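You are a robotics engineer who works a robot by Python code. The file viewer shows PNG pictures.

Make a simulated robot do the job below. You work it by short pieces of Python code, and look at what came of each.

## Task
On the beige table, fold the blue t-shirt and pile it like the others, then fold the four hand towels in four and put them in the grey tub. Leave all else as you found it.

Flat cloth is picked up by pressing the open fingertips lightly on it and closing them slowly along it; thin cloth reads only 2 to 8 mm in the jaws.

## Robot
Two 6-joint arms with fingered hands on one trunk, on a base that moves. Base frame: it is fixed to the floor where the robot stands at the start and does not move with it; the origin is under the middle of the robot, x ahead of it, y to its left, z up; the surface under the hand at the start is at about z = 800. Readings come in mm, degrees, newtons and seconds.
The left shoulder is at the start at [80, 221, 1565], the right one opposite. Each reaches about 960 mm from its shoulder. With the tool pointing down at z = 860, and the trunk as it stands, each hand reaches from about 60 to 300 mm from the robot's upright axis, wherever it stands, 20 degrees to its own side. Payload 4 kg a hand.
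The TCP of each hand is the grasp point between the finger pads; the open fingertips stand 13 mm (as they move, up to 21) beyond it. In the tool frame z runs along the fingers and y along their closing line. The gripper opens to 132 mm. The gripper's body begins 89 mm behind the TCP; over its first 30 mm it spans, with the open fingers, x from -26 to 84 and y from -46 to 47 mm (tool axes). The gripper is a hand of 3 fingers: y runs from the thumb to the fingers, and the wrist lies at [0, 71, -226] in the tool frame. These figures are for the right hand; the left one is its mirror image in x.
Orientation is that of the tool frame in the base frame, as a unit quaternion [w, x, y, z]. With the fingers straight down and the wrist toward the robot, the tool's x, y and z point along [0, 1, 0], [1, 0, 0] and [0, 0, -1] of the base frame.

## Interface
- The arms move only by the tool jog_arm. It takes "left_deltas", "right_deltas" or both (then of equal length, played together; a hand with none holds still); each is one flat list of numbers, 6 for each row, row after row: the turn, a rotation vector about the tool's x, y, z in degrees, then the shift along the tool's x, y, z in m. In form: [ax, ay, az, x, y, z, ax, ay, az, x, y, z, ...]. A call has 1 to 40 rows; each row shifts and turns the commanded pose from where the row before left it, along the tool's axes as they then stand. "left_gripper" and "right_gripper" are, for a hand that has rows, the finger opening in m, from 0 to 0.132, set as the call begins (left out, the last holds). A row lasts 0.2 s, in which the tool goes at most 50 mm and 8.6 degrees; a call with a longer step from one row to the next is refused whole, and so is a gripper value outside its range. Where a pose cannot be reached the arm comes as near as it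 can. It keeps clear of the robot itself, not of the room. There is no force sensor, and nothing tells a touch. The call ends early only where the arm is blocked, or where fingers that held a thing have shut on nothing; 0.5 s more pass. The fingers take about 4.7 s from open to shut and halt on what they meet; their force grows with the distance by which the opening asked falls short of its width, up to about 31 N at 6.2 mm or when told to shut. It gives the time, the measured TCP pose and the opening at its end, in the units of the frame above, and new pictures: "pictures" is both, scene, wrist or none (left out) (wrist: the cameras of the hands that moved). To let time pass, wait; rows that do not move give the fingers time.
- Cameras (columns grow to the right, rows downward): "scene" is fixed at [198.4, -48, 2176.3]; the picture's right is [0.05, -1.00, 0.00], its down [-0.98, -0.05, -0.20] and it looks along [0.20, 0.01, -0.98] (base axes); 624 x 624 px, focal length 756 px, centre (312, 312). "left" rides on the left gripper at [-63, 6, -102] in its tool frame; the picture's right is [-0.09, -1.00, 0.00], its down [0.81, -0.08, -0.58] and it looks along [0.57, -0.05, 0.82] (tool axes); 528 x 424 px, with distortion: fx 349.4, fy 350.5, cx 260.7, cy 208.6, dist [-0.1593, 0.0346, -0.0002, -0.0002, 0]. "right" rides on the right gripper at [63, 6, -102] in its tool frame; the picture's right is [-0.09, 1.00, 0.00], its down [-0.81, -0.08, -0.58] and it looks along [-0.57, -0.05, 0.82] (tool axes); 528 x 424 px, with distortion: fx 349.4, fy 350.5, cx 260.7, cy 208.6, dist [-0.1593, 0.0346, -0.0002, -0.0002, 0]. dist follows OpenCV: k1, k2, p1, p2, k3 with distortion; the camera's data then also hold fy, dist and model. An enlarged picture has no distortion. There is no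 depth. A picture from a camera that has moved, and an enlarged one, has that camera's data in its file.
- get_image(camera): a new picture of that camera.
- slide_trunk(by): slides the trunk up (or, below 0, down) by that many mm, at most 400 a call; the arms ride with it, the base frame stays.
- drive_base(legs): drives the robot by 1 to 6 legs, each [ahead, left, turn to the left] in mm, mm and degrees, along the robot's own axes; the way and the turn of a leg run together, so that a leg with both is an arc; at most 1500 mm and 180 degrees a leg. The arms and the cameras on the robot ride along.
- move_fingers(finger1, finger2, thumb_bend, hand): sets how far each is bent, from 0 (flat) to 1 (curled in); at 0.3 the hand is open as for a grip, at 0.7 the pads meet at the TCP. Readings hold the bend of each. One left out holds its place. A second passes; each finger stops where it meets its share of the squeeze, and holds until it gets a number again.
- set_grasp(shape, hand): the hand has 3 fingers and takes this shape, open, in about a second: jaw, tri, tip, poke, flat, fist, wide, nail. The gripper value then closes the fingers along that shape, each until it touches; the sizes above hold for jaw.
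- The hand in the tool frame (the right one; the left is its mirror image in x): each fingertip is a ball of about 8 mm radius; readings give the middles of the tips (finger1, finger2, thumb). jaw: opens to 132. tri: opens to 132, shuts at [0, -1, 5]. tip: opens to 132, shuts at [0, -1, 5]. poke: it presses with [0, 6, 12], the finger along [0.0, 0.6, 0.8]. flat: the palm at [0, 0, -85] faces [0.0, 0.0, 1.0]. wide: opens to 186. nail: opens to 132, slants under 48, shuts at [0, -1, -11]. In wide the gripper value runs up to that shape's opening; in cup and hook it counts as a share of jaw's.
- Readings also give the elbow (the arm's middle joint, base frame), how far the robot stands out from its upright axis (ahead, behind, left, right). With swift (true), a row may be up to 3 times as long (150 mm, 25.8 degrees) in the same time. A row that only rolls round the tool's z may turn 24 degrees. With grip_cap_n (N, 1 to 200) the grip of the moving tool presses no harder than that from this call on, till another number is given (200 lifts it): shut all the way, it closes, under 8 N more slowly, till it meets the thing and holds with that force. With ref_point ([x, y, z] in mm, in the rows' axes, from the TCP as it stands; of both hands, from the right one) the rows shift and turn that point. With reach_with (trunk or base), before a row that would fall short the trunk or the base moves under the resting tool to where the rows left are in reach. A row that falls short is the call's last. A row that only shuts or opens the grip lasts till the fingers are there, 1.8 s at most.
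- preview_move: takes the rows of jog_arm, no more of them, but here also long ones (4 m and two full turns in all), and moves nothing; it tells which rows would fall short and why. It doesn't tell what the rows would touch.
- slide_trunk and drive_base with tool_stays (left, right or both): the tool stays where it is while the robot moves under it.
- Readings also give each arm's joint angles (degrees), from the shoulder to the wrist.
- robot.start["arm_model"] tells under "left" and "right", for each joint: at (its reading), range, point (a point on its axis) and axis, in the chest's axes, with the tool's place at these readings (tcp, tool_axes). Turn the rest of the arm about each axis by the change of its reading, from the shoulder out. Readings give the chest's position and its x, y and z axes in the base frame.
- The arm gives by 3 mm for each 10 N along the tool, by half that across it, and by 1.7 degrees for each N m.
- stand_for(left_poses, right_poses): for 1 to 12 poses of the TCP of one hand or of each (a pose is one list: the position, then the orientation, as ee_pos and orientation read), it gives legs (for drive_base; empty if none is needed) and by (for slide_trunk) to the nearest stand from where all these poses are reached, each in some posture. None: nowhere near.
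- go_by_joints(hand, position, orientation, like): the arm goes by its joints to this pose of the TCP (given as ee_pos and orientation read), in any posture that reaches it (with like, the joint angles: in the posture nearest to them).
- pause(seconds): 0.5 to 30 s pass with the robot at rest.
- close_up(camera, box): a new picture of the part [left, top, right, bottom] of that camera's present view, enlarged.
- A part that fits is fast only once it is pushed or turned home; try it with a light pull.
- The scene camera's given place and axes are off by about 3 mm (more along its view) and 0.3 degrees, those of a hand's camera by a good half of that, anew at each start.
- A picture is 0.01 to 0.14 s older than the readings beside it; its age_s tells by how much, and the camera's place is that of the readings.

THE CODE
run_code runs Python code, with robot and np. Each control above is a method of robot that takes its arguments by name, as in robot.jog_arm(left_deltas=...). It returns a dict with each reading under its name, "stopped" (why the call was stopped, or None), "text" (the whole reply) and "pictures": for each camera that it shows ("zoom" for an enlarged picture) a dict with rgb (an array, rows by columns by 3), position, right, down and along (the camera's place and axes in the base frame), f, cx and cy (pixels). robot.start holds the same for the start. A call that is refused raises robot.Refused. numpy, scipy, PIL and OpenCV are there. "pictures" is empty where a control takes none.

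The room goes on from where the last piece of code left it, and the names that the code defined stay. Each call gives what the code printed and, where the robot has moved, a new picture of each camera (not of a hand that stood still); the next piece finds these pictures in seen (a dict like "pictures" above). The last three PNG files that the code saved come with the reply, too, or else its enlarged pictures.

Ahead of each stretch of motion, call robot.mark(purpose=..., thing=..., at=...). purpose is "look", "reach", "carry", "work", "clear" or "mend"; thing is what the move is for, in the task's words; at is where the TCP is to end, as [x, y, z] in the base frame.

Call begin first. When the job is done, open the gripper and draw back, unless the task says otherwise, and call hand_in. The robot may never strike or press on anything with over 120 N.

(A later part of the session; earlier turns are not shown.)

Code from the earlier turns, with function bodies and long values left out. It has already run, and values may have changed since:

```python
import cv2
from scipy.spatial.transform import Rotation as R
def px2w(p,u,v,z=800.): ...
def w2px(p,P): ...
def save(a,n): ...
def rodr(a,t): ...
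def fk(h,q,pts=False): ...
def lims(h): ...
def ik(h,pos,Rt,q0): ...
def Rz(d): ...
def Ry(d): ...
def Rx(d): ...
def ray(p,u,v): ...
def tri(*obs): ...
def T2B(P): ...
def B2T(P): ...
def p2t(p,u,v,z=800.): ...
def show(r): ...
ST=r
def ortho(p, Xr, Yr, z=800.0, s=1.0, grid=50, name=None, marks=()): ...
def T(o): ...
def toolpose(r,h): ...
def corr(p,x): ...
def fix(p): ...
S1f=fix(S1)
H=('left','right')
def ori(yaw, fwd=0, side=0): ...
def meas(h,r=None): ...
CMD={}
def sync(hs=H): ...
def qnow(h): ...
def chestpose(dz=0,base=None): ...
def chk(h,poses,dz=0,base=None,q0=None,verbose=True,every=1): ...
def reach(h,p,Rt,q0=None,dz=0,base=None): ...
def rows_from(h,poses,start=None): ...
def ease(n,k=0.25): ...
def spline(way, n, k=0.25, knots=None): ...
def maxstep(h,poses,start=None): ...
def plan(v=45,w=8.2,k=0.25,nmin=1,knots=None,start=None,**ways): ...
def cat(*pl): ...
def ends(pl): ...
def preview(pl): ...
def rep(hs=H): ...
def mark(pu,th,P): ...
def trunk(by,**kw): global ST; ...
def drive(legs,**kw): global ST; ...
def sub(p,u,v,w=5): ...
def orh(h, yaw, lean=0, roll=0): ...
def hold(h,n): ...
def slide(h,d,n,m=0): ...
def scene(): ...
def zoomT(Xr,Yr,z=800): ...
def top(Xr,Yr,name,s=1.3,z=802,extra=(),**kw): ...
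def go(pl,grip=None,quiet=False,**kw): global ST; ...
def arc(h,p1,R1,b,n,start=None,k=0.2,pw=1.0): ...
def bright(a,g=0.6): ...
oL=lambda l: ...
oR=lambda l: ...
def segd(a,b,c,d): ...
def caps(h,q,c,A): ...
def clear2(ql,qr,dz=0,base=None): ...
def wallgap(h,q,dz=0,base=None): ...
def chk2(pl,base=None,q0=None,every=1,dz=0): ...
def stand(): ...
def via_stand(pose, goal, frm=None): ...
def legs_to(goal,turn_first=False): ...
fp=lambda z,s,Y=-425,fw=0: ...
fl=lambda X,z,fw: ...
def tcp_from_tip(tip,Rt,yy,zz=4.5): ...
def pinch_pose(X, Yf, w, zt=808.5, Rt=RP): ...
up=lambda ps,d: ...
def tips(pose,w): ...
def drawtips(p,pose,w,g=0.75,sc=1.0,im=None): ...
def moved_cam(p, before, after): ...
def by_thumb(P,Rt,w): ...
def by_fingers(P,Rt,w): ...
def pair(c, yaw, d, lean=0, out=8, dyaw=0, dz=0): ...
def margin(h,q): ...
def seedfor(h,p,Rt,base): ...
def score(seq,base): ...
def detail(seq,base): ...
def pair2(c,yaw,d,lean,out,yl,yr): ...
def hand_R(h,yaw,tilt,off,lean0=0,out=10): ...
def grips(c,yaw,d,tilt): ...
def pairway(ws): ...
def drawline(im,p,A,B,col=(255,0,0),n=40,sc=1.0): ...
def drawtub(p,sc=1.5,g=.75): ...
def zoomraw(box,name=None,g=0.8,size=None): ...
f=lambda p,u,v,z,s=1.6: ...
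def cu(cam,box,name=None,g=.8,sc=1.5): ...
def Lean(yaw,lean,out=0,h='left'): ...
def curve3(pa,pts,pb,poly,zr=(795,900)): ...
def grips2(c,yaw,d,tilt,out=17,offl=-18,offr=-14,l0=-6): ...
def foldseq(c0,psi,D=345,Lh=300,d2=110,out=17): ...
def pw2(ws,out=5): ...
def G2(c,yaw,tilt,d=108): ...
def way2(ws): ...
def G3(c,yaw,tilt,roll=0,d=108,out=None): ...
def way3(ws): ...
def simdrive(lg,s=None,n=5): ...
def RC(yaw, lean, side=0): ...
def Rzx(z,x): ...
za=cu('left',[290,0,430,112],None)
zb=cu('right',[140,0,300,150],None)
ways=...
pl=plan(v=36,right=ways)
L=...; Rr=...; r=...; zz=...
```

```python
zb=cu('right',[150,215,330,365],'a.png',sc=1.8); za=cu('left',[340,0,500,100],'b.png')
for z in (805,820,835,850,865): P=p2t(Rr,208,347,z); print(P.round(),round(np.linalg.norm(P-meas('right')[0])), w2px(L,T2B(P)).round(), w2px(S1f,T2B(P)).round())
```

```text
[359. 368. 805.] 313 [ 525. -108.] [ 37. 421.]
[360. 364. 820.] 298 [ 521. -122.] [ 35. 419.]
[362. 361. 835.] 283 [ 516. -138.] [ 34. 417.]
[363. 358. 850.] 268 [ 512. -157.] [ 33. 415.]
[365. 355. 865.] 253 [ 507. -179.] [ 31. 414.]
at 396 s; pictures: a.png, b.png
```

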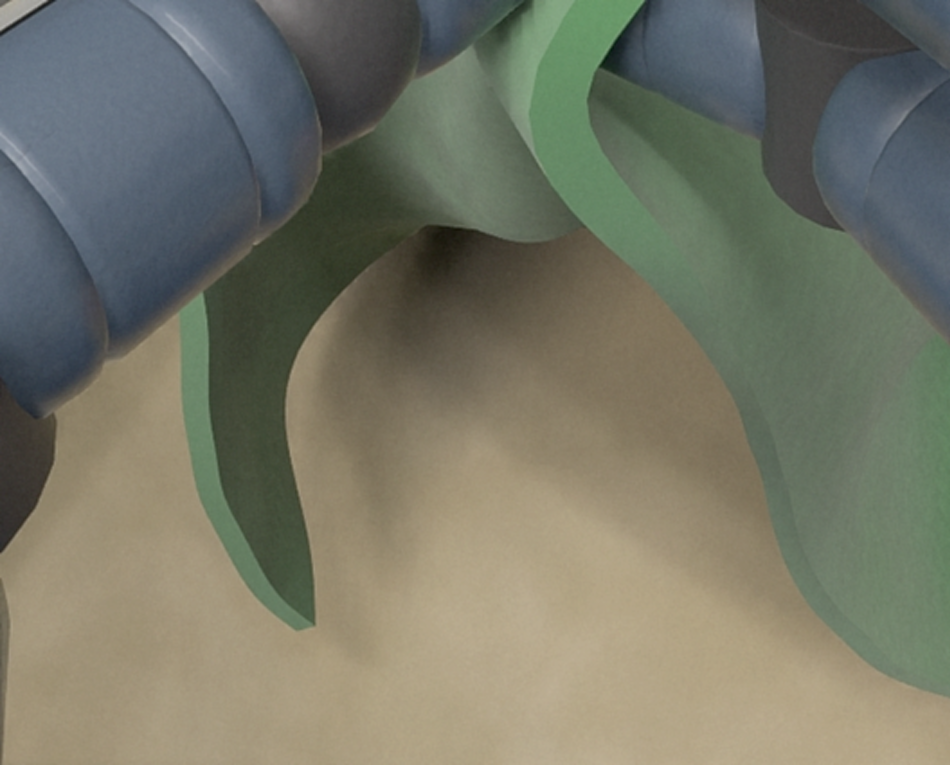

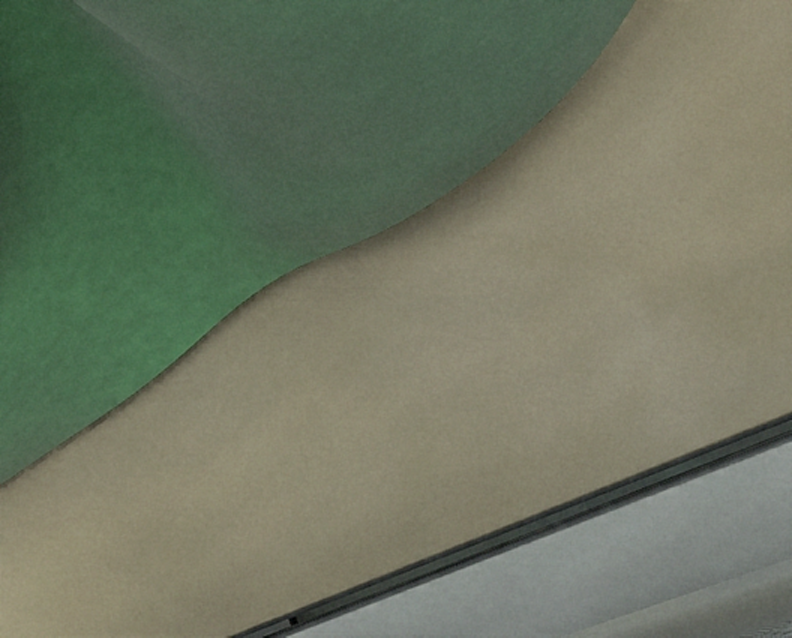

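```python
Rl=Rzx((.76,.05,-.65),(-.65,0,-.76))
preL=(np.array([322,368,897.]),Rl)
pl=plan(left=[(np.array([375,440,965.]),Rzx((.66,-.15,-.73),(-.3,.7,-.5))),preL]); chk2(pl,every=2); r=preview(pl)
if 'every row is in reach' in r['text']:
    mark('reach','green hand towel',(378,364,858))
    r=go(pl,grip={'left':50},pictures='wrist'); L=r['pictures']['left']
    zb=cu('right',[130,215,310,400],'b.png',sc=1.5); za=cu('left',[150,20,400,220],'a.png',sc=1.8)
```

```text
0 [465, 470, 1009] e0 [-1, 22, 85, 1, -112, -65] wall290 gap 102
2 [448, 468, 1004] e0 [0, 19, 88, 5, -115, -55] wall307 gap 99
3 [436, 466, 1000] e7 [2, 16, 90, 9, -115, -48] wall317 gap 97
4 [425, 463, 995] e11 [3, 13, 92, 12, -115, -41] wall328 gap 95
5 [414, 459, 990] e13 [4, 11, 94, 16, -115, -34] wall338 gap 93
6 [403, 455, 984] e13 [4, 8, 96, 20, -115, -26] wall349 gap 91
7 [393, 450, 978] e9 [5, 6, 98, 24, -115, -18] wall360 gap 90
8 [383, 445, 971] e4 [6, 3, 100, 27, -115, -10] wall371 gap 89
10 [365, 433, 957] e0 [8, -2, 102, 36, -111, 2] wall390 gap 94
12 [349, 414, 938] e0 [9, -8, 103, 44, -103, 11] wall406 gap 104
14 [334, 391, 917] e0 [9, -15, 103, 52, -91, 19] wall421 gap 115
16 [324, 373, 901] e0 [8, -19, 102, 58, -82, 23] wall431 gap 124
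17 [322, 368, 897] e0 [7, -20, 102, 60, -79, 23] wall433 gap 126
18 rows: left hand would fall short: row 4, 5, 6 (row 4: joint 5 at its end (1 is at the shoulder); short by 12.0 mm and 7.0 degrees; another posture of the arm reaches the last pose; with reach_with the robot looks for a place from which the rows are in reach)
left fingertips at the last pose, as now bent (base frame): [[230.0, 461.0, 904.0], [215.0, 458.0, 886.0], [236.0, 410.0, 894.0]]
at 396 s; pictures: scene
```

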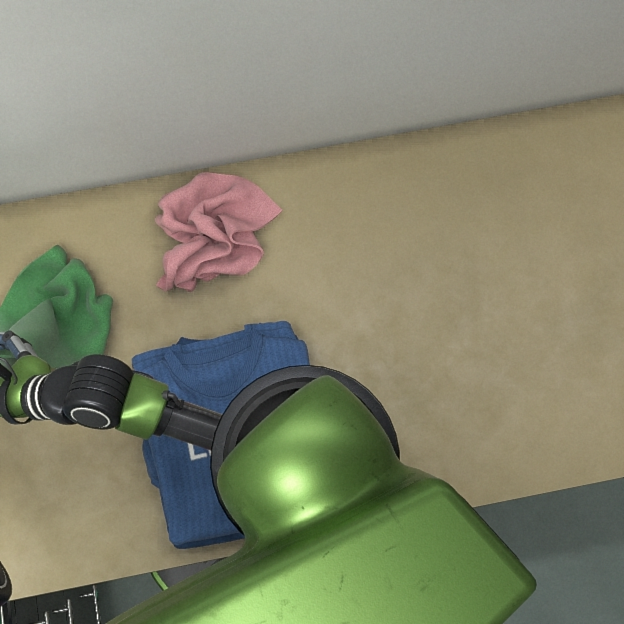

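```python
pl=plan(left=[(np.array([385,445,965.]),Rzx((.76,-.08,-.64),(-.25,.75,-.45))),preL]); chk2(pl,every=3); r=preview(pl)
if 'every row is in reach' in r['text']:
    mark('reach','green hand towel',(378,364,858))
    r=go(pl,grip={'left':50},pictures='wrist'); L=r['pictures']['left']
    zb=cu('right',[130,215,310,400],'b.png',sc=1.5); za=cu('left',[150,20,400,220],'a.png',sc=1.8)
```

```text
0 [466, 470, 1009] e0 [-1, 22, 85, 1, -112, -65] wall289 gap 102
3 [440, 466, 998] e0 [2, 15, 91, 10, -113, -48] wall315 gap 97
6 [409, 456, 981] e0 [5, 6, 98, 21, -111, -27] wall346 gap 93
9 [380, 442, 961] e0 [7, -3, 103, 31, -104, -7] wall375 gap 94
12 [353, 416, 936] e0 [9, -10, 103, 44, -96, 9] wall402 gap 105
15 [330, 381, 907] e0 [8, -18, 102, 56, -84, 20] wall425 gap 120
17 [322, 368, 897] e0 [7, -20, 102, 60, -79, 23] wall433 gap 126
18 rows: every row is in reach
left fingertips at the last pose, as now bent (base frame): [[230.0, 461.0, 904.0], [215.0, 458.0, 886.0], [236.0, 410.0, 894.0]]
t=400.5 left at [321.3 369.7 897.3] d [-0.7  1.7  0.3] ang 0.3 w 49.9 q [  8 -20 102  60 -80  23] tipz [895.9, 876.8, 885.7] cz 1499.8
at 401 s; pictures: scene, left, b.png, a.png
```

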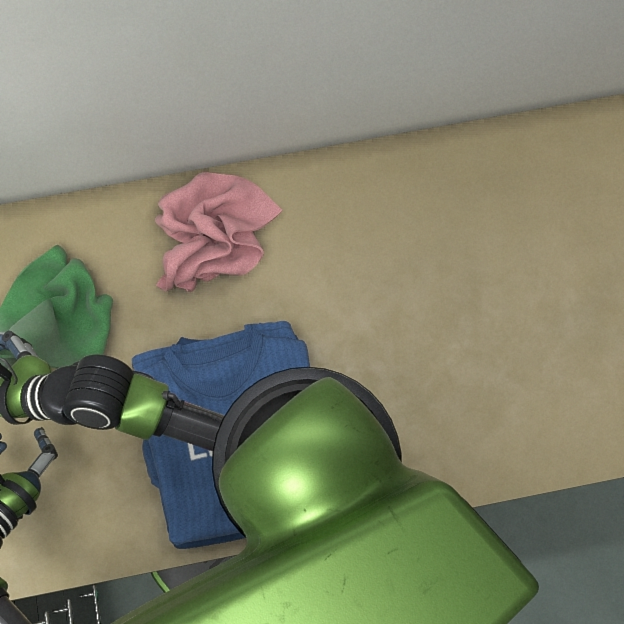

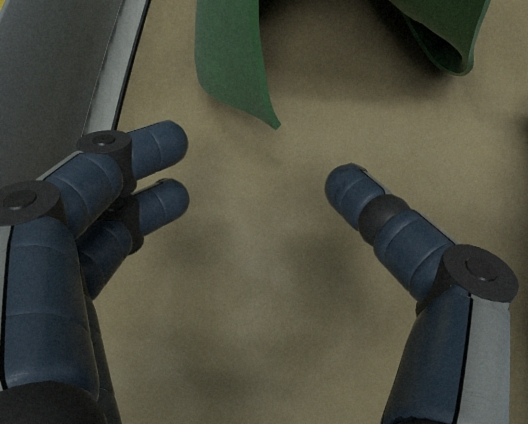

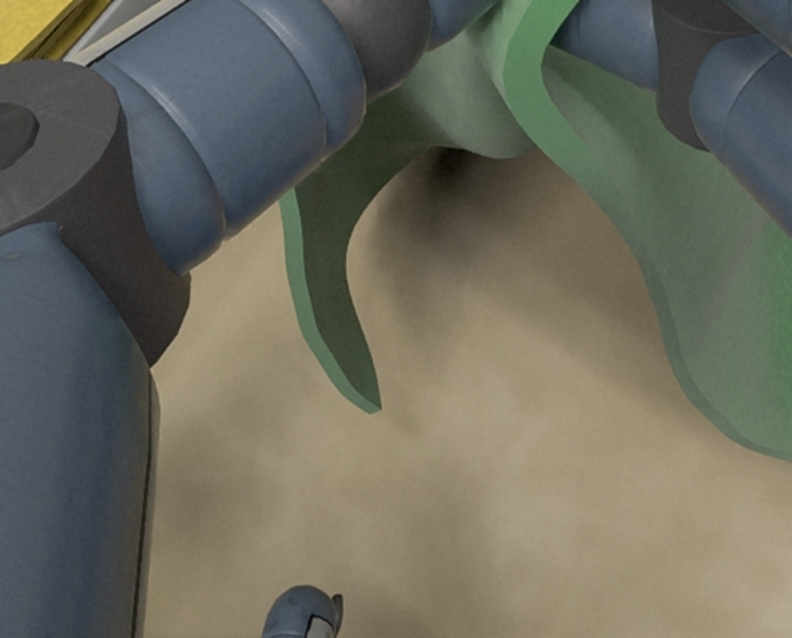

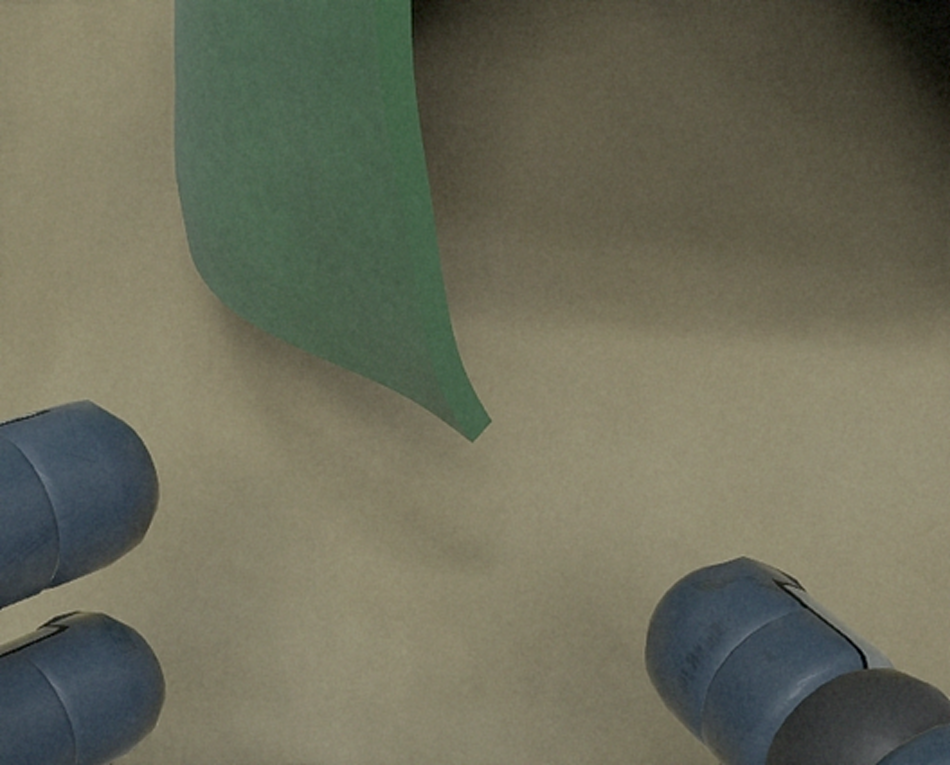

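```python
print(T(tri((za,482/1.8,432/1.8),(zb,376/1.5,411/1.5))))
print('side'); S_=curve3(za,np.array([(420,403),(360,374),(300,349),(240,314),(200,272)])/1.8,zb,np.array([(381,408),(372,365),(355,315),(347,270),(350,235),(375,195),(410,162),(445,147)])/1.5,(800,900))
print('top'); E=curve3(za,np.array([(458,380),(438,330),(424,250),(412,160),(400,60)])/1.8,zb,np.array([(374,411),(345,388),(322,355),(302,318),(294,270),(292,220),(288,190)])/1.5,(830,990))
```

```text
(array([370.9, 361.6, 847.7]), [1.8, 1.8])
side
[380.4 372.8 838.5] res 0.3
[386.  382.8 835.5] res 0.3
[392.8 393.5 829.5] res 0.3
[403.3 405.6 821. ] res 0.1
[424.5 418.2 800. ] res 1.6
top
[371.  367.8 863. ] res 0.4
[373.2 371.2 871. ] res 0.1
[375.9 373.9 883.5] res 0.3
[378.6 376.  895.5] res 0.6
[381.5 378.  906.5] res 0.2
at 401 s; pictures: none, as the robot has not moved
```

```python
Rl=Rzx((.64,.41,-.65),(-.55,-.35,-.76)); PL=(np.array([381.5,377.5,863.5]),Rl)
print(np.round(tips(PL,50)).tolist(),np.round(tips(PL,0)).tolist())
pl=plan(v=20,left=[(PL[0]-38*Rl[:,2],Rzx((.67,.35,-.65),(-.57,-.3,-.76))),PL]); chk2(pl,every=3); r=preview(pl)
if 'every row is in reach' in r['text']:
    r=go(pl,grip={'left':44},pictures='wrist'); L=r['pictures']['left']
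    za=cu('left',[120,40,400,265],'a.png',sc=1.5)
```

```text
[[360.0, 403.0, 851.0], [374.0, 412.0, 869.0], [402.0, 350.0, 861.0]] [[374.0, 382.0, 851.0], [387.0, 390.0, 869.0], [389.0, 372.0, 861.0]]
0 [322, 367, 897] e0 [6, -21, 102, 60, -77, 25] wall433 gap 126
3 [332, 363, 895] e0 [-2, -23, 103, 61, -61, 33] wall423 gap 118
6 [353, 362, 889] e0 [-12, -22, 101, 57, -42, 47] wall402 gap 107
9 [382, 378, 864] e0 [-16, -17, 93, 55, -32, 52] wall373 gap 109
10 rows: every row is in reach
left fingertips at the last pose, as now bent (base frame): [[266.0, 489.0, 870.0], [255.0, 478.0, 851.0], [308.0, 436.0, 861.0]]
t=403.0 left at [381.1 378.4 864.1] d [-0.4  0.9  0.6] ang 0.5 w 44.1 q [-16 -18  94  56 -33  51] tipz [861.7, 843.3, 853.9] cz 1499.8
at 403 s; pictures: scene, left, a.png
```

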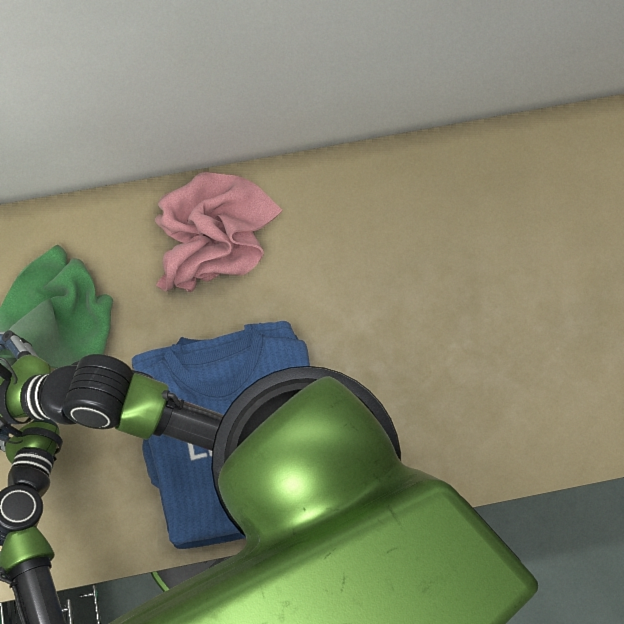

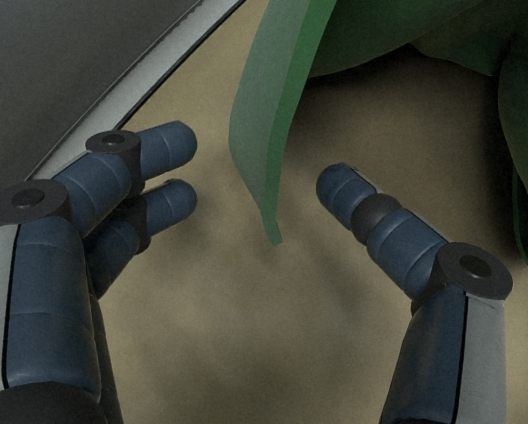

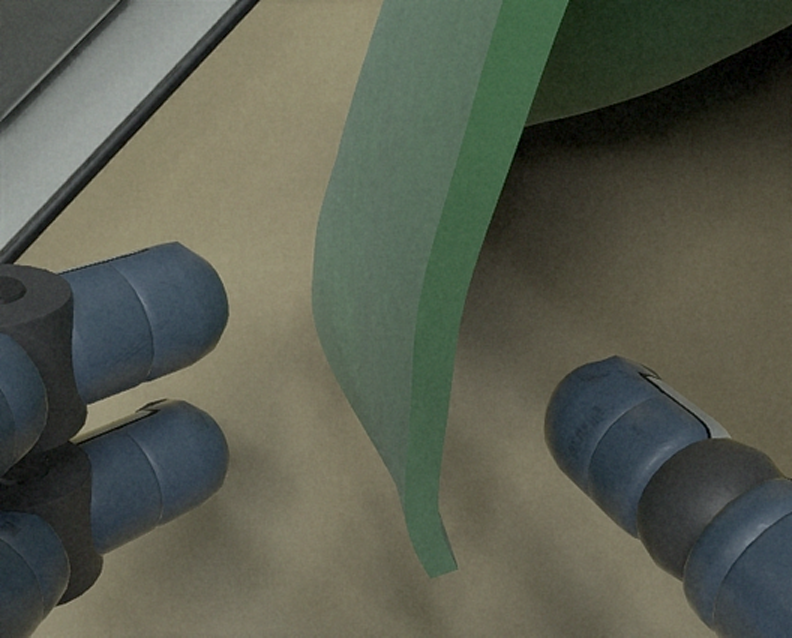

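```python
r=go({'left':slide('left',3*Rl[:,2]+[1,-1.5,0],3,6)},grip={'left':0},pictures='wrist'); print(ST['left_bend'])
def pairG(c,yaw,d,lean,zr=(.55,.72,-.42),out=5):
    g=pair(c,yaw,d,lean,out); g['right']=(g['right'][0],Rz(yaw)@Rzx(zr,(0,0,1))); return g
hang=pairG((505,300,1188),28,238,70)
pl=plan(v=38,left=[(np.array([400,420,960.]),Rzx((.68,.35,-.64),(-.6,.3,-.6))),(np.array([430,420,1080.]),Lean(40,60,0,'left')@Rz(0)),hang['left']],
        right=[(np.array([470,280,1130.]),Rzx((.55,.68,-.48),(0,0,1))),(np.array([525,225,1168.]),Rzx((.35,.82,-.45),(0,0,1))),hang['right']],knots=[0,1,2,3])
print([round(np.linalg.norm(a[0]-b[0])) for a,b in zip(pl['left'],pl['right'])])
chk2(pl,every=3); r=preview(pl)
```

```text
t=405.5 left at [383.9 378.3 862.2] d [-0.5  1.1  0.6] ang 0.5 w 0.0 q [-16 -17  93  56 -32  51] tipz [858.7, 840.7, 851.0] cz 1499.8
[0.71, 0.7, 0.69]
[254, 251, 247, 243, 239, 236, 233, 229, 228, 228, 229, 231, 233, 235, 236, 237, 237, 238, 238, 238, 238]
0 [385, 381, 867] e0 [-15, -17, 93, 53, -34, 51] wall370 | [441, 318, 1106] e0 [-28, -14, 125, 29, -50, 82] wall314 gap 107
3 [389, 403, 900] e0 [-10, -15, 100, 43, -51, 48] wall366 | [450, 305, 1114] e0 [-21, -14, 127, 39, -56, 71] wall305 gap 97
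6 [398, 420, 951] e0 [-7, -12, 108, 32, -72, 42] wall357 | [467, 284, 1128] e0 [-11, -13, 128, 52, -69, 60] wall288 gap 92
9 [412, 420, 1009] e0 [-15, -7, 115, 12, -86, 41] wall343 | [492, 257, 1146] e0 [1, -9, 127, 63, -85, 52] wall263 gap 88
12 [428, 420, 1070] e0 [-24, -2, 119, -8, -100, 32] wall327 | [521, 229, 1166] e0 [11, -2, 123, 72, -99, 48] wall213 gap 100
15 [439, 417, 1126] e0 [-23, -1, 125, -9, -102, 22] wall316 | [542, 210, 1178] e0 [16, 4, 118, 78, -109, 45] wall166 gap 128
18 [447, 408, 1173] e0 [-22, 0, 131, -7, -103, 14] wall308 | [557, 198, 1186] e6 [19, 8, 113, 83, -115, 43] wall133 gap 153
19 [448, 406, 1182] e0 [-21, 1, 131, -6, -103, 12] wall307 | [559, 196, 1187] e12 [19, 9, 112, 83, -115, 43] wall130 gap 157
20 [449, 405, 1188] e0 [-21, 1, 132, -5, -103, 11] wall306 | [561, 195, 1188] e16 [19, 9, 112, 83, -115, 42] wall128 gap 159
21 rows: right hand would fall short: row 20 (row 20: joint 5 at its end (1 is at the shoulder); short by 3.0 mm and 1.0 degrees; the last pose is in reach with the trunk moved by -250.0 mm; with reach_with the robot looks for a place from which the rows are in reach)
left fingertips at the last pose, as now bent (base frame): [[354.0, 496.0, 1190.0], [339.0, 515.0, 1191.0], [341.0, 501.0, 1174.0]]
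right fingertips at the last pose, as now bent (base frame): [[497.0, 331.0, 1196.0], [502.0, 323.0, 1173.0], [492.0, 325.0, 1185.0]]
at 406 s; pictures: scene, left
```

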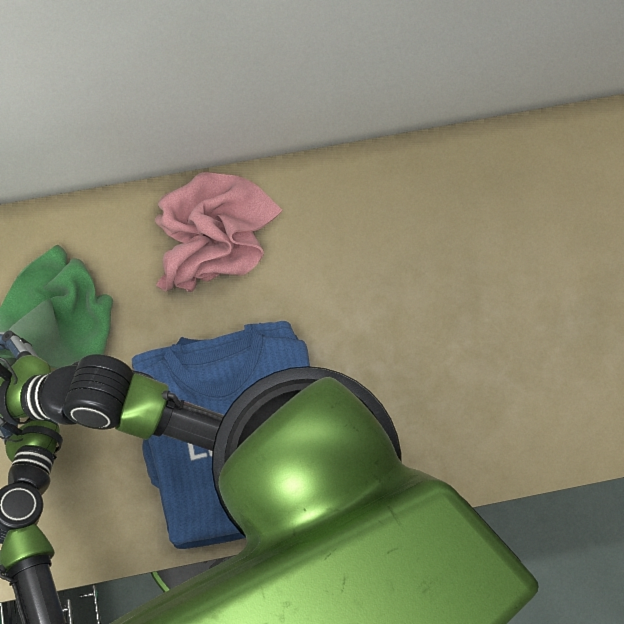

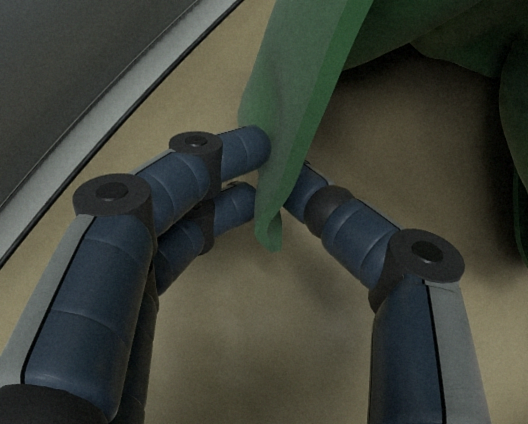

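```python
ZR=(.66,.66,-.36)
hang=pairG((495,295,1188),22,238,70,ZR)
pl=plan(v=38,left=[(np.array([400,420,960.]),Rzx((.68,.35,-.64),(-.6,.3,-.6))),(np.array([430,420,1080.]),Lean(40,60,0,'left')),hang['left']],
        right=[(np.array([468,275,1130.]),Rzx((.6,.65,-.46),(0,0,1))),(np.array([515,218,1168.]),Rzx((.47,.78,-.4),(0,0,1))),hang['right']],knots=[0,1,2,3])
print([round(np.linalg.norm(a[0]-b[0])) for a,b in zip(pl['left'],pl['right'])])
chk2(pl,every=5); r=preview(pl)
if 'every row is in reach' in r['text']:
    mark('carry','green hand towel',(495,295,1270))
    go(pl); print(ST['left_bend'],ST['right_bend']); trunk(84)
    zz=zoomraw([0,220,200,420],'z.png',size=1.3)
```

```text
[254, 251, 247, 244, 240, 238, 235, 232, 230, 231, 232, 234, 235, 237, 237, 238, 238, 238, 238, 238, 238]
0 [385, 381, 867] e0 [-15, -17, 93, 53, -34, 51] wall370 | [441, 318, 1106] e0 [-28, -14, 125, 28, -50, 82] wall314 gap 107
5 [395, 416, 934] e0 [-8, -13, 105, 36, -66, 44] wall360 | [460, 287, 1123] e0 [-16, -15, 129, 45, -60, 65] wall295 gap 95
10 [417, 420, 1030] e0 [-18, -6, 117, 6, -91, 39] wall338 | [496, 240, 1153] e0 [3, -12, 129, 63, -81, 50] wall259 gap 90
15 [439, 417, 1126] e0 [-22, -1, 126, -8, -102, 19] wall316 | [527, 202, 1178] e0 [16, -5, 126, 75, -98, 45] wall222 gap 126
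20 [450, 405, 1188] e0 [-18, 1, 132, -1, -103, 4] wall305 | [540, 185, 1188] e0 [21, -1, 123, 80, -105, 43] wall193 gap 165
21 rows: every row is in reach
left fingertips at the last pose, as now bent (base frame): [[355.0, 495.0, 1190.0], [342.0, 516.0, 1192.0], [342.0, 501.0, 1174.0]]
right fingertips at the last pose, as now bent (base frame): [[481.0, 316.0, 1197.0], [484.0, 308.0, 1173.0], [475.0, 311.0, 1186.0]]
t=410.3 left at [ 449.8  407.  1188.5] d [-0.7  1.6  0.5] ang 0.3 w 0.0 q [ -18    0  133    0 -104    4] tipz [1183.1, 1182.8, 1171.0] cz 1499.8
t=410.3 right at [ 540.   186.2 1186.5] d [ 0.5  1.5 -1.5] ang 0.2 w 0.0 q [  21   -2  123   80 -105   42] tipz [1188.6, 1165.1, 1177.3] cz 1499.8
[0.71, 0.71, 0.69] [0.74, 0.72, 0.71]
None
t=412.0 left at [ 449.4  406.8 1272.1] d [0. 0. 0.] ang 0.0 w 0.0 q [ -18    0  133    0 -104    4] tipz [1266.7, 1266.4, 1254.6] cz 1584.1
t=412.0 right at [ 539.3  186.  1270.2] d [0. 0. 0.] ang 0.0 w 0.0 q [  21   -2  123   80 -105   42] tipz [1272.3, 1248.8, 1261.0] cz 1584.1
at 412 s; pictures: scene, right, left, z.png
```

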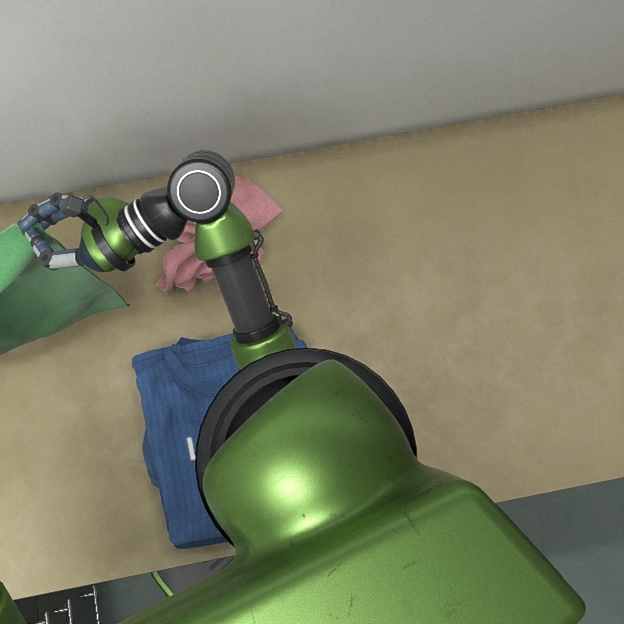

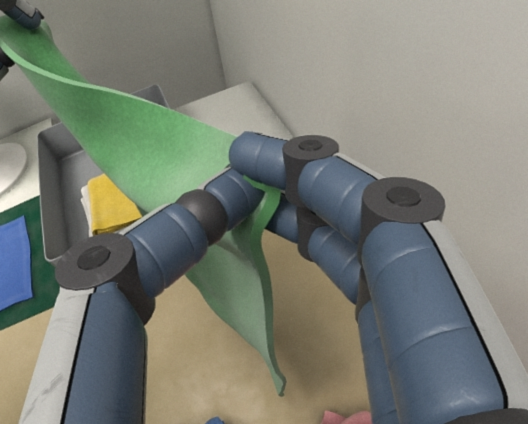

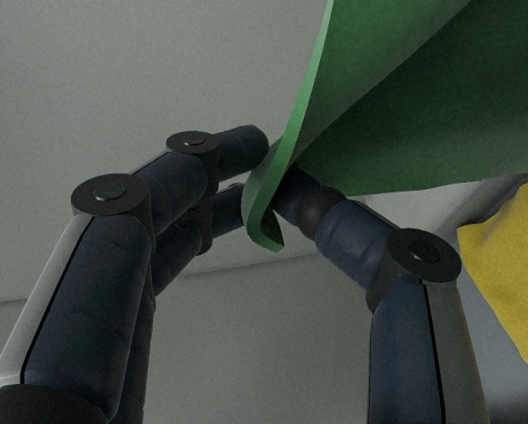

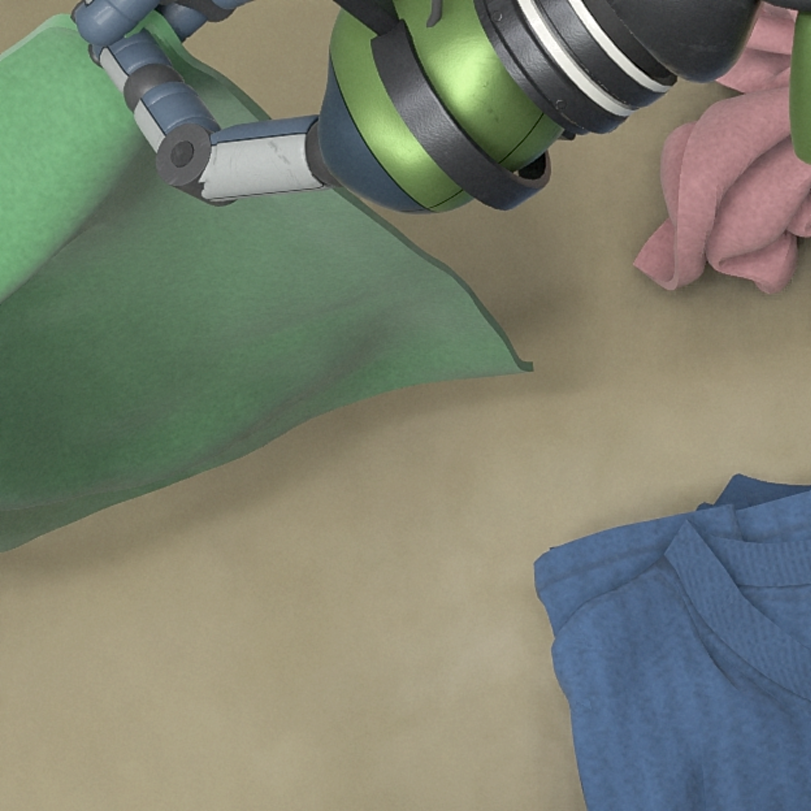

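```python
Rr=seen['right']; print(T(tri((zz,531/1.3,367/1.3),(Rr,281,394))))
def gG(c,yaw,d,lean,zr,xr,out=5):
    g=pair(c,yaw,d,lean,out); g['right']=(g['right'][0],Rz(yaw)@Rzx(zr,xr)); return g
LAYG=[(0,1215,64,(.64,.68,-.36),(0,0,1)),(45,1145,58,(.58,.72,-.38),(.2,0,1)),(145,1065,50,(.5,.76,-.42),(.4,0,1)),(270,1005,45,(.45,.76,-.46),(.35,0,1)),
      (200,985,43,(.42,.74,-.52),(-.1,0,1)),(100,925,40,(.3,.7,-.65),(-.7,0,.7)),(15,828,36,(.15,.6,-.79),(-1,0,.15))]
def foldseqG(c0,psi,D=252):
    u=Rz(psi)@[1,0,0]; P=lambda t,z:np.r_[(np.r_[c0,0]+t*u)[:2],z]
    a=[gG(P(t,z),psi,D,l,zr,xr) for t,z,l,zr,xr in LAYG]
    b=[grips2(P(130,z),psi+90-dy,165,t,10,8,8,0) for z,t,dy in [(818,2,0),(900,25,8)]]
    return a,b
res=[]
for psi in (-15,-25,-35):
  for x in (380,410,440):
    for y in (-150,-100,-50,0):
        a,b=foldseqG((x,y),psi); w1,g1,_=score(a,(0,0,0,1584)); (w2,g2),cz=max((score(b,(0,0,0,cz))[:2],cz) for cz in (1440,1470,1500)); res.append((round(min(w1,w2,g2-10)),round(w1),round(w2),round(g1),round(g2),cz,psi,x,y))
res.sort(reverse=True); print(*res[:10],sep='\n')
a,b=foldseqG(res[0][7:],res[0][6]); detail(a,(0,0,0,1584)); detail(b,(0,0,0,res[0][5]))
```

```text
(array([518.1, 164.2, 843.7]), [1.3, 1.3])
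(4, 7, 4, 177, 14, 1440, -25, 410, -50)
(4, 4, 5, 177, 31, 1470, -35, 410, -50)
(3, 3, 8, 149, 31, 1500, -35, 380, -50)
(3, 3, 6, 177, 31, 1470, -25, 380, 0)
(2, 2, 7, 177, 31, 1500, -35, 380, 0)
(2, 2, 6, 177, 14, 1470, -25, 380, -50)
(-1, 3, -1, 177, 31, 1440, -35, 410, 0)
(-1, -1, 7, 163, 16, 1470, -35, 410, -100)
(-3, 6, -3, 177, 29, 1440, -25, 410, 0)
(-5, -5, 4, 175, 12, 1440, -15, 380, 0)
[463, 64, 1215] e0 [-16, -14, 139, 8, -102, -10] elb[26, 235, 1212] | [357, -164, 1215] e0 [39, -39, 140, 76, -105, 21] elb[-80, -93, 1267] |  gap 177
[504, 45, 1145] e0 [-17, -8, 124, 6, -99, -9] elb[65, 225, 1208] | [398, -183, 1145] e0 [37, -29, 122, 79, -104, 22] elb[-38, -133, 1237] |  gap 177
[595, 3, 1065] e0 [-20, 8, 95, 5, -94, -8] elb[167, 189, 1219] | [488, -225, 1065] e0 [34, -9, 94, 81, -102, 23] elb[60, -208, 1208] |  gap 177
[708, -50, 1005] e0 [-21, 34, 48, 4, -78, -8] elb[306, 133, 1296] | [601, -278, 1005] e0 [31, 16, 56, 75, -100, 10] elb[198, -292, 1234] |  gap 177
[645, -20, 985] e0 [-21, 22, 66, 4, -85, -8] elb[242, 159, 1250] | [538, -249, 985] e0 [29, 5, 74, 58, -103, -3] elb[139, -255, 1214] |  gap 177
[554, 22, 925] e0 [-20, 8, 75, 4, -84, -9] elb[164, 190, 1219] | [447, -206, 925] e0 [19, -9, 91, 20, -91, -41] elb[57, -214, 1208] |  gap 177
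[477, 58, 828] e0 [-19, 2, 66, 4, -73, -11] elb[128, 204, 1211] | [370, -171, 828] e0 [2, -16, 84, -4, -66, -56] elb[10, -219, 1214] |  gap 177
[453, -70, 818] e0 [-32, 5, 86, 36, -74, 96] elb[141, 182, 1071] | [603, -140, 818] e0 [-13, 43, 28, -28, -98, -61] elb[355, -159, 1192] |  gap 31
[459, -60, 900] e0 [-42, 8, 98, 12, -90, 102] elb[145, 163, 1074] | [597, -150, 900] e0 [-4, 24, 76, -12, -111, -69] elb[265, -209, 1113] |  gap 14
at 412 s; pictures: none, as the robot has not moved
```

```python
Gw=(-70,-380,8); lg=legs_to(Gw); simdrive(lg,n=10)
```

```text
[9. 9.] 29 [[463.0, 345.0], [544.0, 120.0]] col 29 Yext 367
[  7. -35.] 26 [[475.0, 282.0], [546.0, 55.0]] col 22 Yext 319
[  4. -80.] 24 [[483.0, 219.0], [546.0, -11.0]] col 13 Yext 271
[  -2. -124.] 22 [[490.0, 155.0], [543.0, -77.0]] col 2 Yext 223
[  -9. -167.] 19 [[493.0, 92.0], [537.0, -143.0]] col -10 Yext 175
[ -18. -211.] 17 [[495.0, 28.0], [529.0, -208.0]] col -25 Yext 127
[ -28. -254.] 15 [[493.0, -36.0], [518.0, -273.0]] col -41 Yext 79
[ -40. -296.] 13 [[489.0, -100.0], [505.0, -337.0]] col -58 Yext 30
[ -54. -339.] 10 [[483.0, -163.0], [489.0, -401.0]] col -78 Yext -18
[ -70. -380.] 8 [[474.0, -226.0], [470.0, -464.0]] col -99 Yext -65
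at 412 s; pictures: none, as the robot has not moved
```

```python
g=gG((490,290,1306),10,246,75,(.66,.68,-.3),(0,0,1))
pl=plan(v=25,**{h:[g[h]] for h in H}); chk2(pl,every=4); r=preview(pl)
if 'every row is in reach' in r['text']:
    mark('carry','green hand towel',(465,-345,1306))
    go(pl); lg=legs_to((-80,-380,8)); drive(lg); print(ST['text'][-100:]); print(stand(),ST['left_bend'],ST['right_bend'])
```

```text
0 [459, 409, 1289] e0 [-14, 2, 132, 5, -102, -3] wall296 | [525, 177, 1288] e0 [20, -6, 130, 79, -100, 45] wall230 gap 167
1 [469, 411, 1306] e0 [-10, 4, 132, 10, -102, -10] wall286 | [511, 169, 1306] e0 [20, -11, 136, 77, -95, 46] wall244 gap 171
2 rows: every row is in reach
left fingertips at the last pose, as now bent (base frame): [[371.0, 501.0, 1310.0], [361.0, 523.0, 1310.0], [360.0, 510.0, 1297.0]]
right fingertips at the last pose, as now bent (base frame): [[460.0, 292.0, 1317.0], [461.0, 285.0, 1293.0], [453.0, 289.0, 1306.0]]
t=417.2 left at [ 467.8  411.5 1306.3] d [-0.8  0.4  0.3] ang 0.4 w 0.0 q [ -11    3  133   10 -102  -10] tipz [1301.6, 1301.3, 1288.7] cz 1584.1
t=417.2 right at [ 511.   169.2 1306.9] d [-0.4  0.3  0.9] ang 0.3 w 0.0 q [ 21 -12 137  78 -96  46] tipz [1309.4, 1285.6, 1297.9] cz 1584.1
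t 420.2 stopped None
left [ 487.6 -224.2 1305.2] w 0.0 q [-10.4, 3.4, 0.0, 132.7, 10.2, -101.7, -10.2]
right [ 434.1 -463.9 1306.5] w 0.0 q [20.6, -11.6, 0.0, 136.8, 77.5, -95.5, 46.3]
base [ -79.2 -382.1] 21.5 chest z 1584.1
, 1584.1]
chest axes: [[0.9283, 0.3718, -0.0028], [-0.3718, 0.9283, -0.0018], [0.0019, 0.0027, 1.0]]
[ -79.22251992 -382.0733468     7.95       1584.1       ] [0.71, 0.71, 0.73] [0.74, 0.72, 0.71]
at 420 s; pictures: scene, right, left
```

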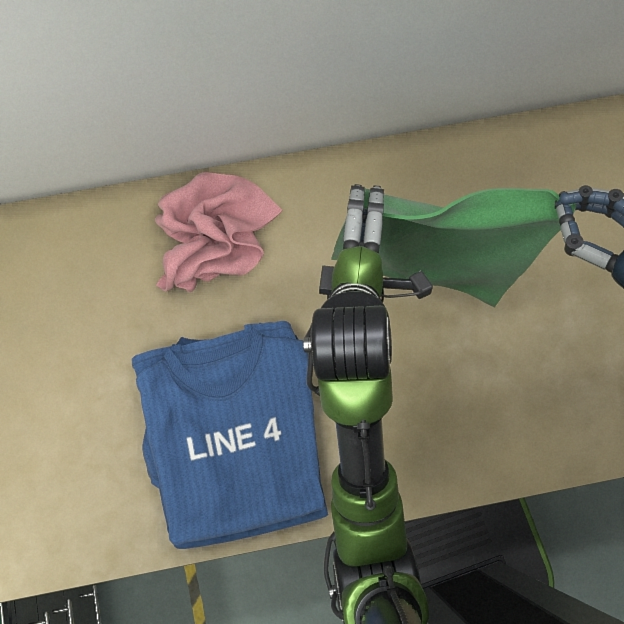

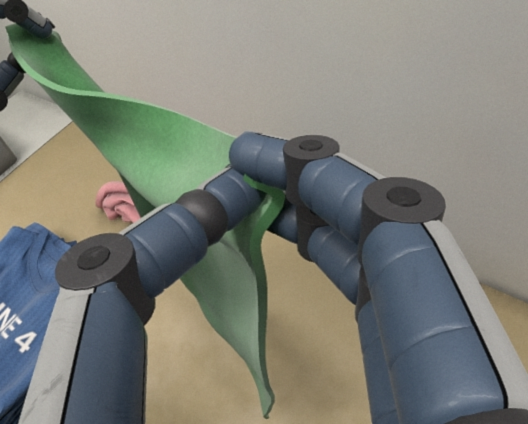

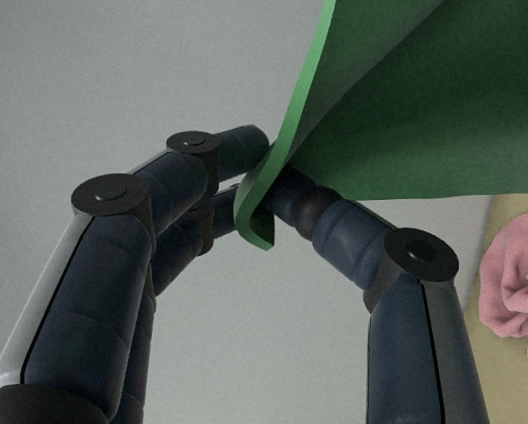

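```python
c0=np.array([322,-376,0.]); psi=-24; u=Rz(psi)@[1,0,0]
def wayG(ws,c0,psi):
    u=Rz(psi)@[1,0,0]; G=[gG(np.r_[(c0+t*u)[:2],z],psi,d,l,zr,xr) for t,z,d,l,zr,xr in ws]; return {h:[g[h] for g in G] for h in H}
ws=[(2,1258,256,70,(.66,.68,-.32),(0,0,1)),(14,1212,258,66,(.64,.68,-.36),(0,0,1)),(60,1145,258,58,(.58,.72,-.38),(.2,0,1)),(155,1068,258,50,(.5,.76,-.42),(.4,0,1)),(278,1015,258,45,(.45,.76,-.46),(.35,0,1))]
pl=plan(v=34,**wayG(ws,c0,psi)); chk2(pl,every=3); r=preview(pl)
if 'every row is in reach' in r['text']:
    mark('work','green hand towel',c0+[0,0,828])
    go(pl); print(ST['left_bend'],ST['right_bend'])
    zz=top((180,700),(-720,-160),'z.png',s=1.6)
```

```text
0 [472, -228, 1305] e0 [-11, 2, 134, 11, -102, -11] wall283 | [416, -466, 1306] e0 [21, -14, 139, 77, -95, 46] wall339 gap 171
3 [402, -248, 1289] e0 [-12, -7, 143, 12, -104, -13] wall353 | [327, -478, 1297] e10 [31, -32, 147, 80, -98, 35] wall423 gap 172
4 [384, -254, 1276] e0 [-13, -10, 144, 13, -104, -15] wall371 | [299, -483, 1288] e17 [37, -39, 147, 81, -101, 28] wall450 gap 175
5 [376, -259, 1261] e0 [-12, -12, 143, 14, -103, -17] wall379 | [281, -488, 1276] e17 [43, -44, 147, 80, -104, 22] wall470 gap 178
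6 [379, -262, 1240] e0 [-13, -12, 140, 13, -102, -18] wall376 | [272, -492, 1263] e11 [47, -48, 147, 79, -105, 18] wall480 gap 176
9 [413, -275, 1165] e0 [-16, -7, 126, 9, -100, -17] wall342 | [294, -505, 1186] e0 [44, -42, 136, 76, -102, 18] wall461 gap 171
12 [465, -299, 1107] e0 [-19, 2, 109, 7, -97, -15] wall290 | [348, -529, 1119] e0 [41, -29, 118, 79, -101, 21] wall407 gap 173
15 [526, -326, 1062] e0 [-22, 13, 89, 5, -93, -13] wall229 | [413, -558, 1067] e0 [39, -15, 99, 81, -101, 22] wall342 gap 177
18 [591, -354, 1029] e0 [-23, 26, 65, 5, -85, -13] wall164 | [483, -589, 1030] e0 [38, -1, 81, 78, -100, 18] wall272 gap 180
21 [628, -371, 1015] e0 [-24, 37, 45, 5, -78, -12] wall127 | [523, -607, 1015] e0 [37, 7, 69, 77, -100, 15] wall231 gap 182
22 rows: right hand would fall short: row 3, 4, 5, 6, 7, 8 (row 3: the arm would meet the robot's body; short by 4.0 mm and 0.0 degrees; another posture of the arm reaches the last pose; with reach_with the robot looks for a place from which the rows are in reach)
left fingertips at the last pose, as now bent (base frame): [[703.0, -229.0, 1015.0], [708.0, -206.0, 1015.0], [695.0, -215.0, 1008.0]]
right fingertips at the last pose, as now bent (base frame): [[660.0, -464.0, 1024.0], [651.0, -469.0, 1002.0], [650.0, -463.0, 1015.0]]
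at 423 s; pictures: scene
```

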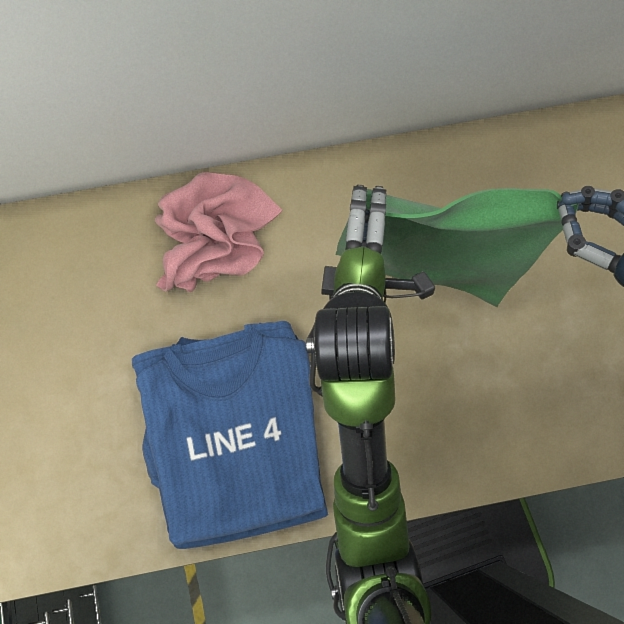

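```python
def kn(ws):
    # common knots for a two-hand way
    k=[0]
    for i in range(len(ws['left'])):
        k.append(k[-1]+max(max(np.linalg.norm(ws[h][i][0]-(ws[h][i-1][0] if i else CMD[h][0])),5.5*np.degrees(R.from_matrix(ws[h][i][1]@(ws[h][i-1][1] if i else CMD[h][1]).T).magnitude())) for h in ws))
    return k
def plan2(ws,**kw): return plan(knots=kn(ws),**ws,**kw)
c0=np.array([368,-385,0.]); psi=-22; u=Rz(psi)@[1,0,0]
ws=[(4,1252,256,68,(.66,.68,-.32),(0,0,1)),(14,1210,258,64,(.64,.68,-.36),(0,0,1)),(56,1143,258,58,(.58,.72,-.38),(.2,0,1)),(145,1066,258,50,(.5,.76,-.42),(.4,0,1)),(250,1012,258,47,(.45,.76,-.46),(.35,0,1))]
pl=plan2(wayG(ws,c0,psi),v=34); chk2(pl,every=3); r=preview(pl)
if 'every row is in reach' in r['text']:
    mark('work','green hand towel',c0+[0,0,828])
    go(pl); print(ST['left_bend'],ST['right_bend'])
    zz=top((220,720),(-720,-160),'z.png',s=1.6)
```

```text
0 [476, -230, 1305] e0 [-11, 3, 133, 10, -103, -10] wall279 | [416, -469, 1306] e0 [22, -14, 139, 78, -96, 46] wall339 gap 171
3 [427, -260, 1278] e0 [-14, -3, 138, 10, -105, -12] wall328 | [337, -496, 1278] e0 [34, -32, 146, 79, -99, 34] wall418 gap 173
6 [432, -272, 1203] e0 [-16, -4, 128, 10, -102, -15] wall323 | [335, -511, 1203] e0 [37, -34, 136, 76, -98, 24] wall420 gap 182
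9 [482, -292, 1126] e0 [-18, 3, 109, 7, -97, -14] wall273 | [386, -531, 1126] e0 [37, -23, 115, 80, -99, 24] wall369 gap 182
12 [551, -320, 1066] e0 [-21, 16, 85, 5, -92, -12] wall204 | [454, -559, 1066] e0 [36, -8, 93, 81, -100, 23] wall301 gap 182
15 [622, -349, 1023] e0 [-22, 31, 55, 5, -80, -12] wall133 | [526, -588, 1023] e0 [35, 7, 71, 78, -99, 16] wall229 gap 182
17 [648, -359, 1012] e0 [-23, 40, 39, 5, -73, -12] wall107 | [551, -598, 1012] e0 [34, 13, 62, 76, -99, 13] wall204 gap 182
18 rows: right hand would fall short: row 4, 5, 6 (row 4: the arm would meet the robot's body; short by 31.0 mm and 2.0 degrees; another posture of the arm reaches the last pose; with reach_with the robot looks for a place from which the rows are in reach)
left fingertips at the last pose, as now bent (base frame): [[720.0, -213.0, 1012.0], [724.0, -189.0, 1012.0], [712.0, -199.0, 1005.0]]
right fingertips at the last pose, as now bent (base frame): [[685.0, -449.0, 1021.0], [676.0, -454.0, 999.0], [675.0, -448.0, 1012.0]]
at 423 s; pictures: scene
```

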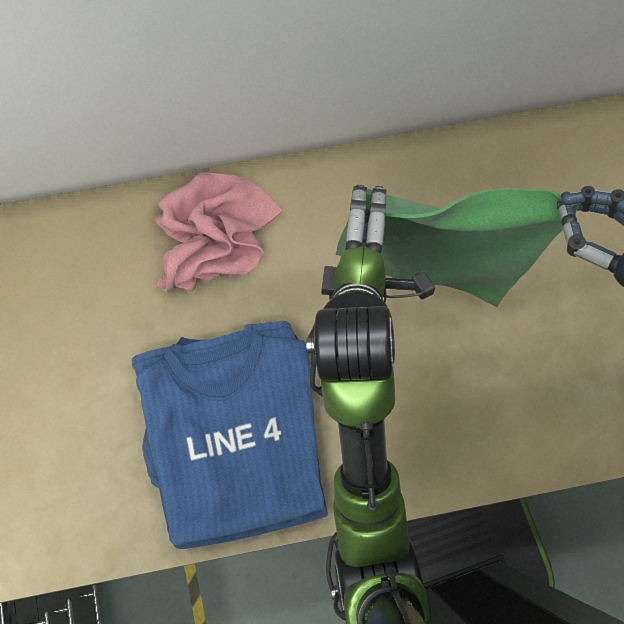

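```python
for c0,psi,zr in [((368,-350),-16,(.58,.75,-.32)),((380,-370),-20,(.52,.79,-.32)),((350,-345),-16,(.52,.79,-.32))]:
    c0=np.array([*c0,0.]); zr=np.array(zr)
    ws=[(4,1252,256,68,zr,(0,0,1)),(14,1210,258,64,zr+[0,0,-.03],(0,0,1)),(56,1143,258,58,zr+[0,0,-.06],(.2,0,1)),(145,1066,258,50,(.5,.76,-.42),(.4,0,1)),(250,1012,258,47,(.45,.76,-.46),(.35,0,1))]
    pl=plan2(wayG(ws,c0,psi),v=34); print(c0,psi); chk2(pl,every=4); r=preview(pl)
```

```text
[ 368. -350.    0.] -16
0 [473, -225, 1303] e0 [-10, 2, 134, 10, -103, -10] wall282 | [417, -465, 1305] e0 [21, -14, 138, 78, -96, 46] wall338 gap 172
4 [407, -228, 1251] e0 [-10, -8, 139, 10, -104, -13] wall348 | [337, -474, 1251] e0 [31, -28, 139, 80, -104, 31] wall418 gap 180
8 [458, -242, 1143] e0 [-13, -2, 118, 7, -99, -13] wall297 | [387, -490, 1143] e0 [29, -22, 117, 80, -98, 25] wall368 gap 182
12 [546, -267, 1064] e0 [-16, 13, 89, 5, -93, -11] wall209 | [475, -515, 1064] e0 [28, -4, 89, 81, -98, 23] wall280 gap 182
16 [634, -292, 1016] e0 [-18, 31, 54, 5, -79, -11] wall121 | [563, -540, 1016] e0 [27, 14, 60, 77, -97, 13] wall192 gap 182
17 [644, -295, 1012] e0 [-18, 34, 49, 5, -77, -11] wall111 | [573, -543, 1012] e0 [27, 17, 56, 76, -97, 11] wall182 gap 182
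18 rows: right hand would fall short: row 4, 5, 6 (row 4: the arm would meet the robot's body; short by 13.0 mm and 0.0 degrees; another posture of the arm reaches the last pose; with reach_with the robot looks for a place from which the rows are in reach)
left fingertips at the last pose, as now bent (base frame): [[702.0, -151.0, 1012.0], [704.0, -127.0, 1012.0], [693.0, -138.0, 1005.0]]
right fingertips at the last pose, as now bent (base frame): [[692.0, -389.0, 1021.0], [683.0, -395.0, 999.0], [682.0, -389.0, 1013.0]]
[ 380. -370.    0.] -20
0 [476, -228, 1303] e0 [-11, 3, 133, 10, -103, -10] wall279 | [417, -468, 1305] e0 [22, -14, 138, 78, -97, 45] wall338 gap 171
4 [428, -251, 1251] e0 [-12, -4, 135, 11, -104, -15] wall327 | [340, -492, 1251] e0 [35, -26, 138, 82, -109, 31] wall415 gap 180
8 [477, -268, 1143] e0 [-16, 2, 114, 8, -99, -14] wall278 | [389, -511, 1143] e0 [34, -20, 116, 80, -103, 25] wall366 gap 182
12 [564, -300, 1064] e0 [-19, 17, 83, 5, -92, -13] wall191 | [475, -542, 1064] e0 [32, -5, 90, 81, -98, 23] wall280 gap 182
16 [649, -331, 1016] e0 [-20, 37, 44, 5, -75, -12] wall106 | [561, -573, 1016] e0 [31, 13, 61, 77, -97, 13] wall194 gap 182
17 [659, -334, 1012] e0 [-20, 41, 37, 5, -71, -13] wall96 | [571, -577, 1012] e0 [31, 16, 57, 77, -97, 12] wall184 gap 182
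18 rows: right hand would fall short: row 5, 6 (row 5: the arm would meet the robot's body; short by 16.0 mm and 1.0 degrees; another posture of the arm reaches the last pose; with reach_with the robot looks for a place from which the rows are in reach)
left fingertips at the last pose, as now bent (base frame): [[725.0, -186.0, 1012.0], [729.0, -162.0, 1012.0], [717.0, -173.0, 1005.0]]
right fingertips at the last pose, as now bent (base frame): [[698.0, -423.0, 1021.0], [689.0, -428.0, 999.0], [688.0, -423.0, 1012.0]]
[ 350. -345.    0.] -16
0 [470, -224, 1304] e0 [-10, 2, 135, 10, -103, -10] wall285 | [414, -464, 1306] e0 [21, -14, 138, 78, -97, 46] wall341 gap 172
4 [389, -223, 1253] e0 [-9, -11, 141, 11, -104, -14] wall366 | [319, -469, 1253] e0 [32, -29, 140, 82, -110, 30] wall436 gap 180
8 [445, -238, 1136] e0 [-13, -4, 119, 7, -99, -13] wall310 | [374, -486, 1136] e0 [30, -21, 116, 80, -103, 24] wall381 gap 182
12 [545, -267, 1053] e0 [-16, 13, 87, 5, -92, -11] wall210 | [474, -515, 1053] e0 [28, -4, 87, 80, -98, 22] wall281 gap 182
16 [626, -290, 1012] e0 [-17, 30, 56, 5, -80, -11] wall129 | [555, -538, 1012] e0 [27, 13, 61, 77, -98, 13] wall200 gap 182
17 rows: right hand would fall short: row 4, 5, 6 (row 4: the arm would meet the robot's body; short by 20.0 mm and 1.0 degrees; another posture of the arm reaches the last pose; with reach_with the robot looks for a place from which the rows are in reach)
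left fingertips at the last pose, as now bent (base frame): [[684.0, -150.0, 1012.0], [686.0, -126.0, 1013.0], [674.0, -138.0, 1005.0]]
right fingertips at the last pose, as now bent (base frame): [[673.0, -389.0, 1021.0], [665.0, -394.0, 999.0], [663.0, -389.0, 1012.0]]
at 423 s; pictures: scene
```

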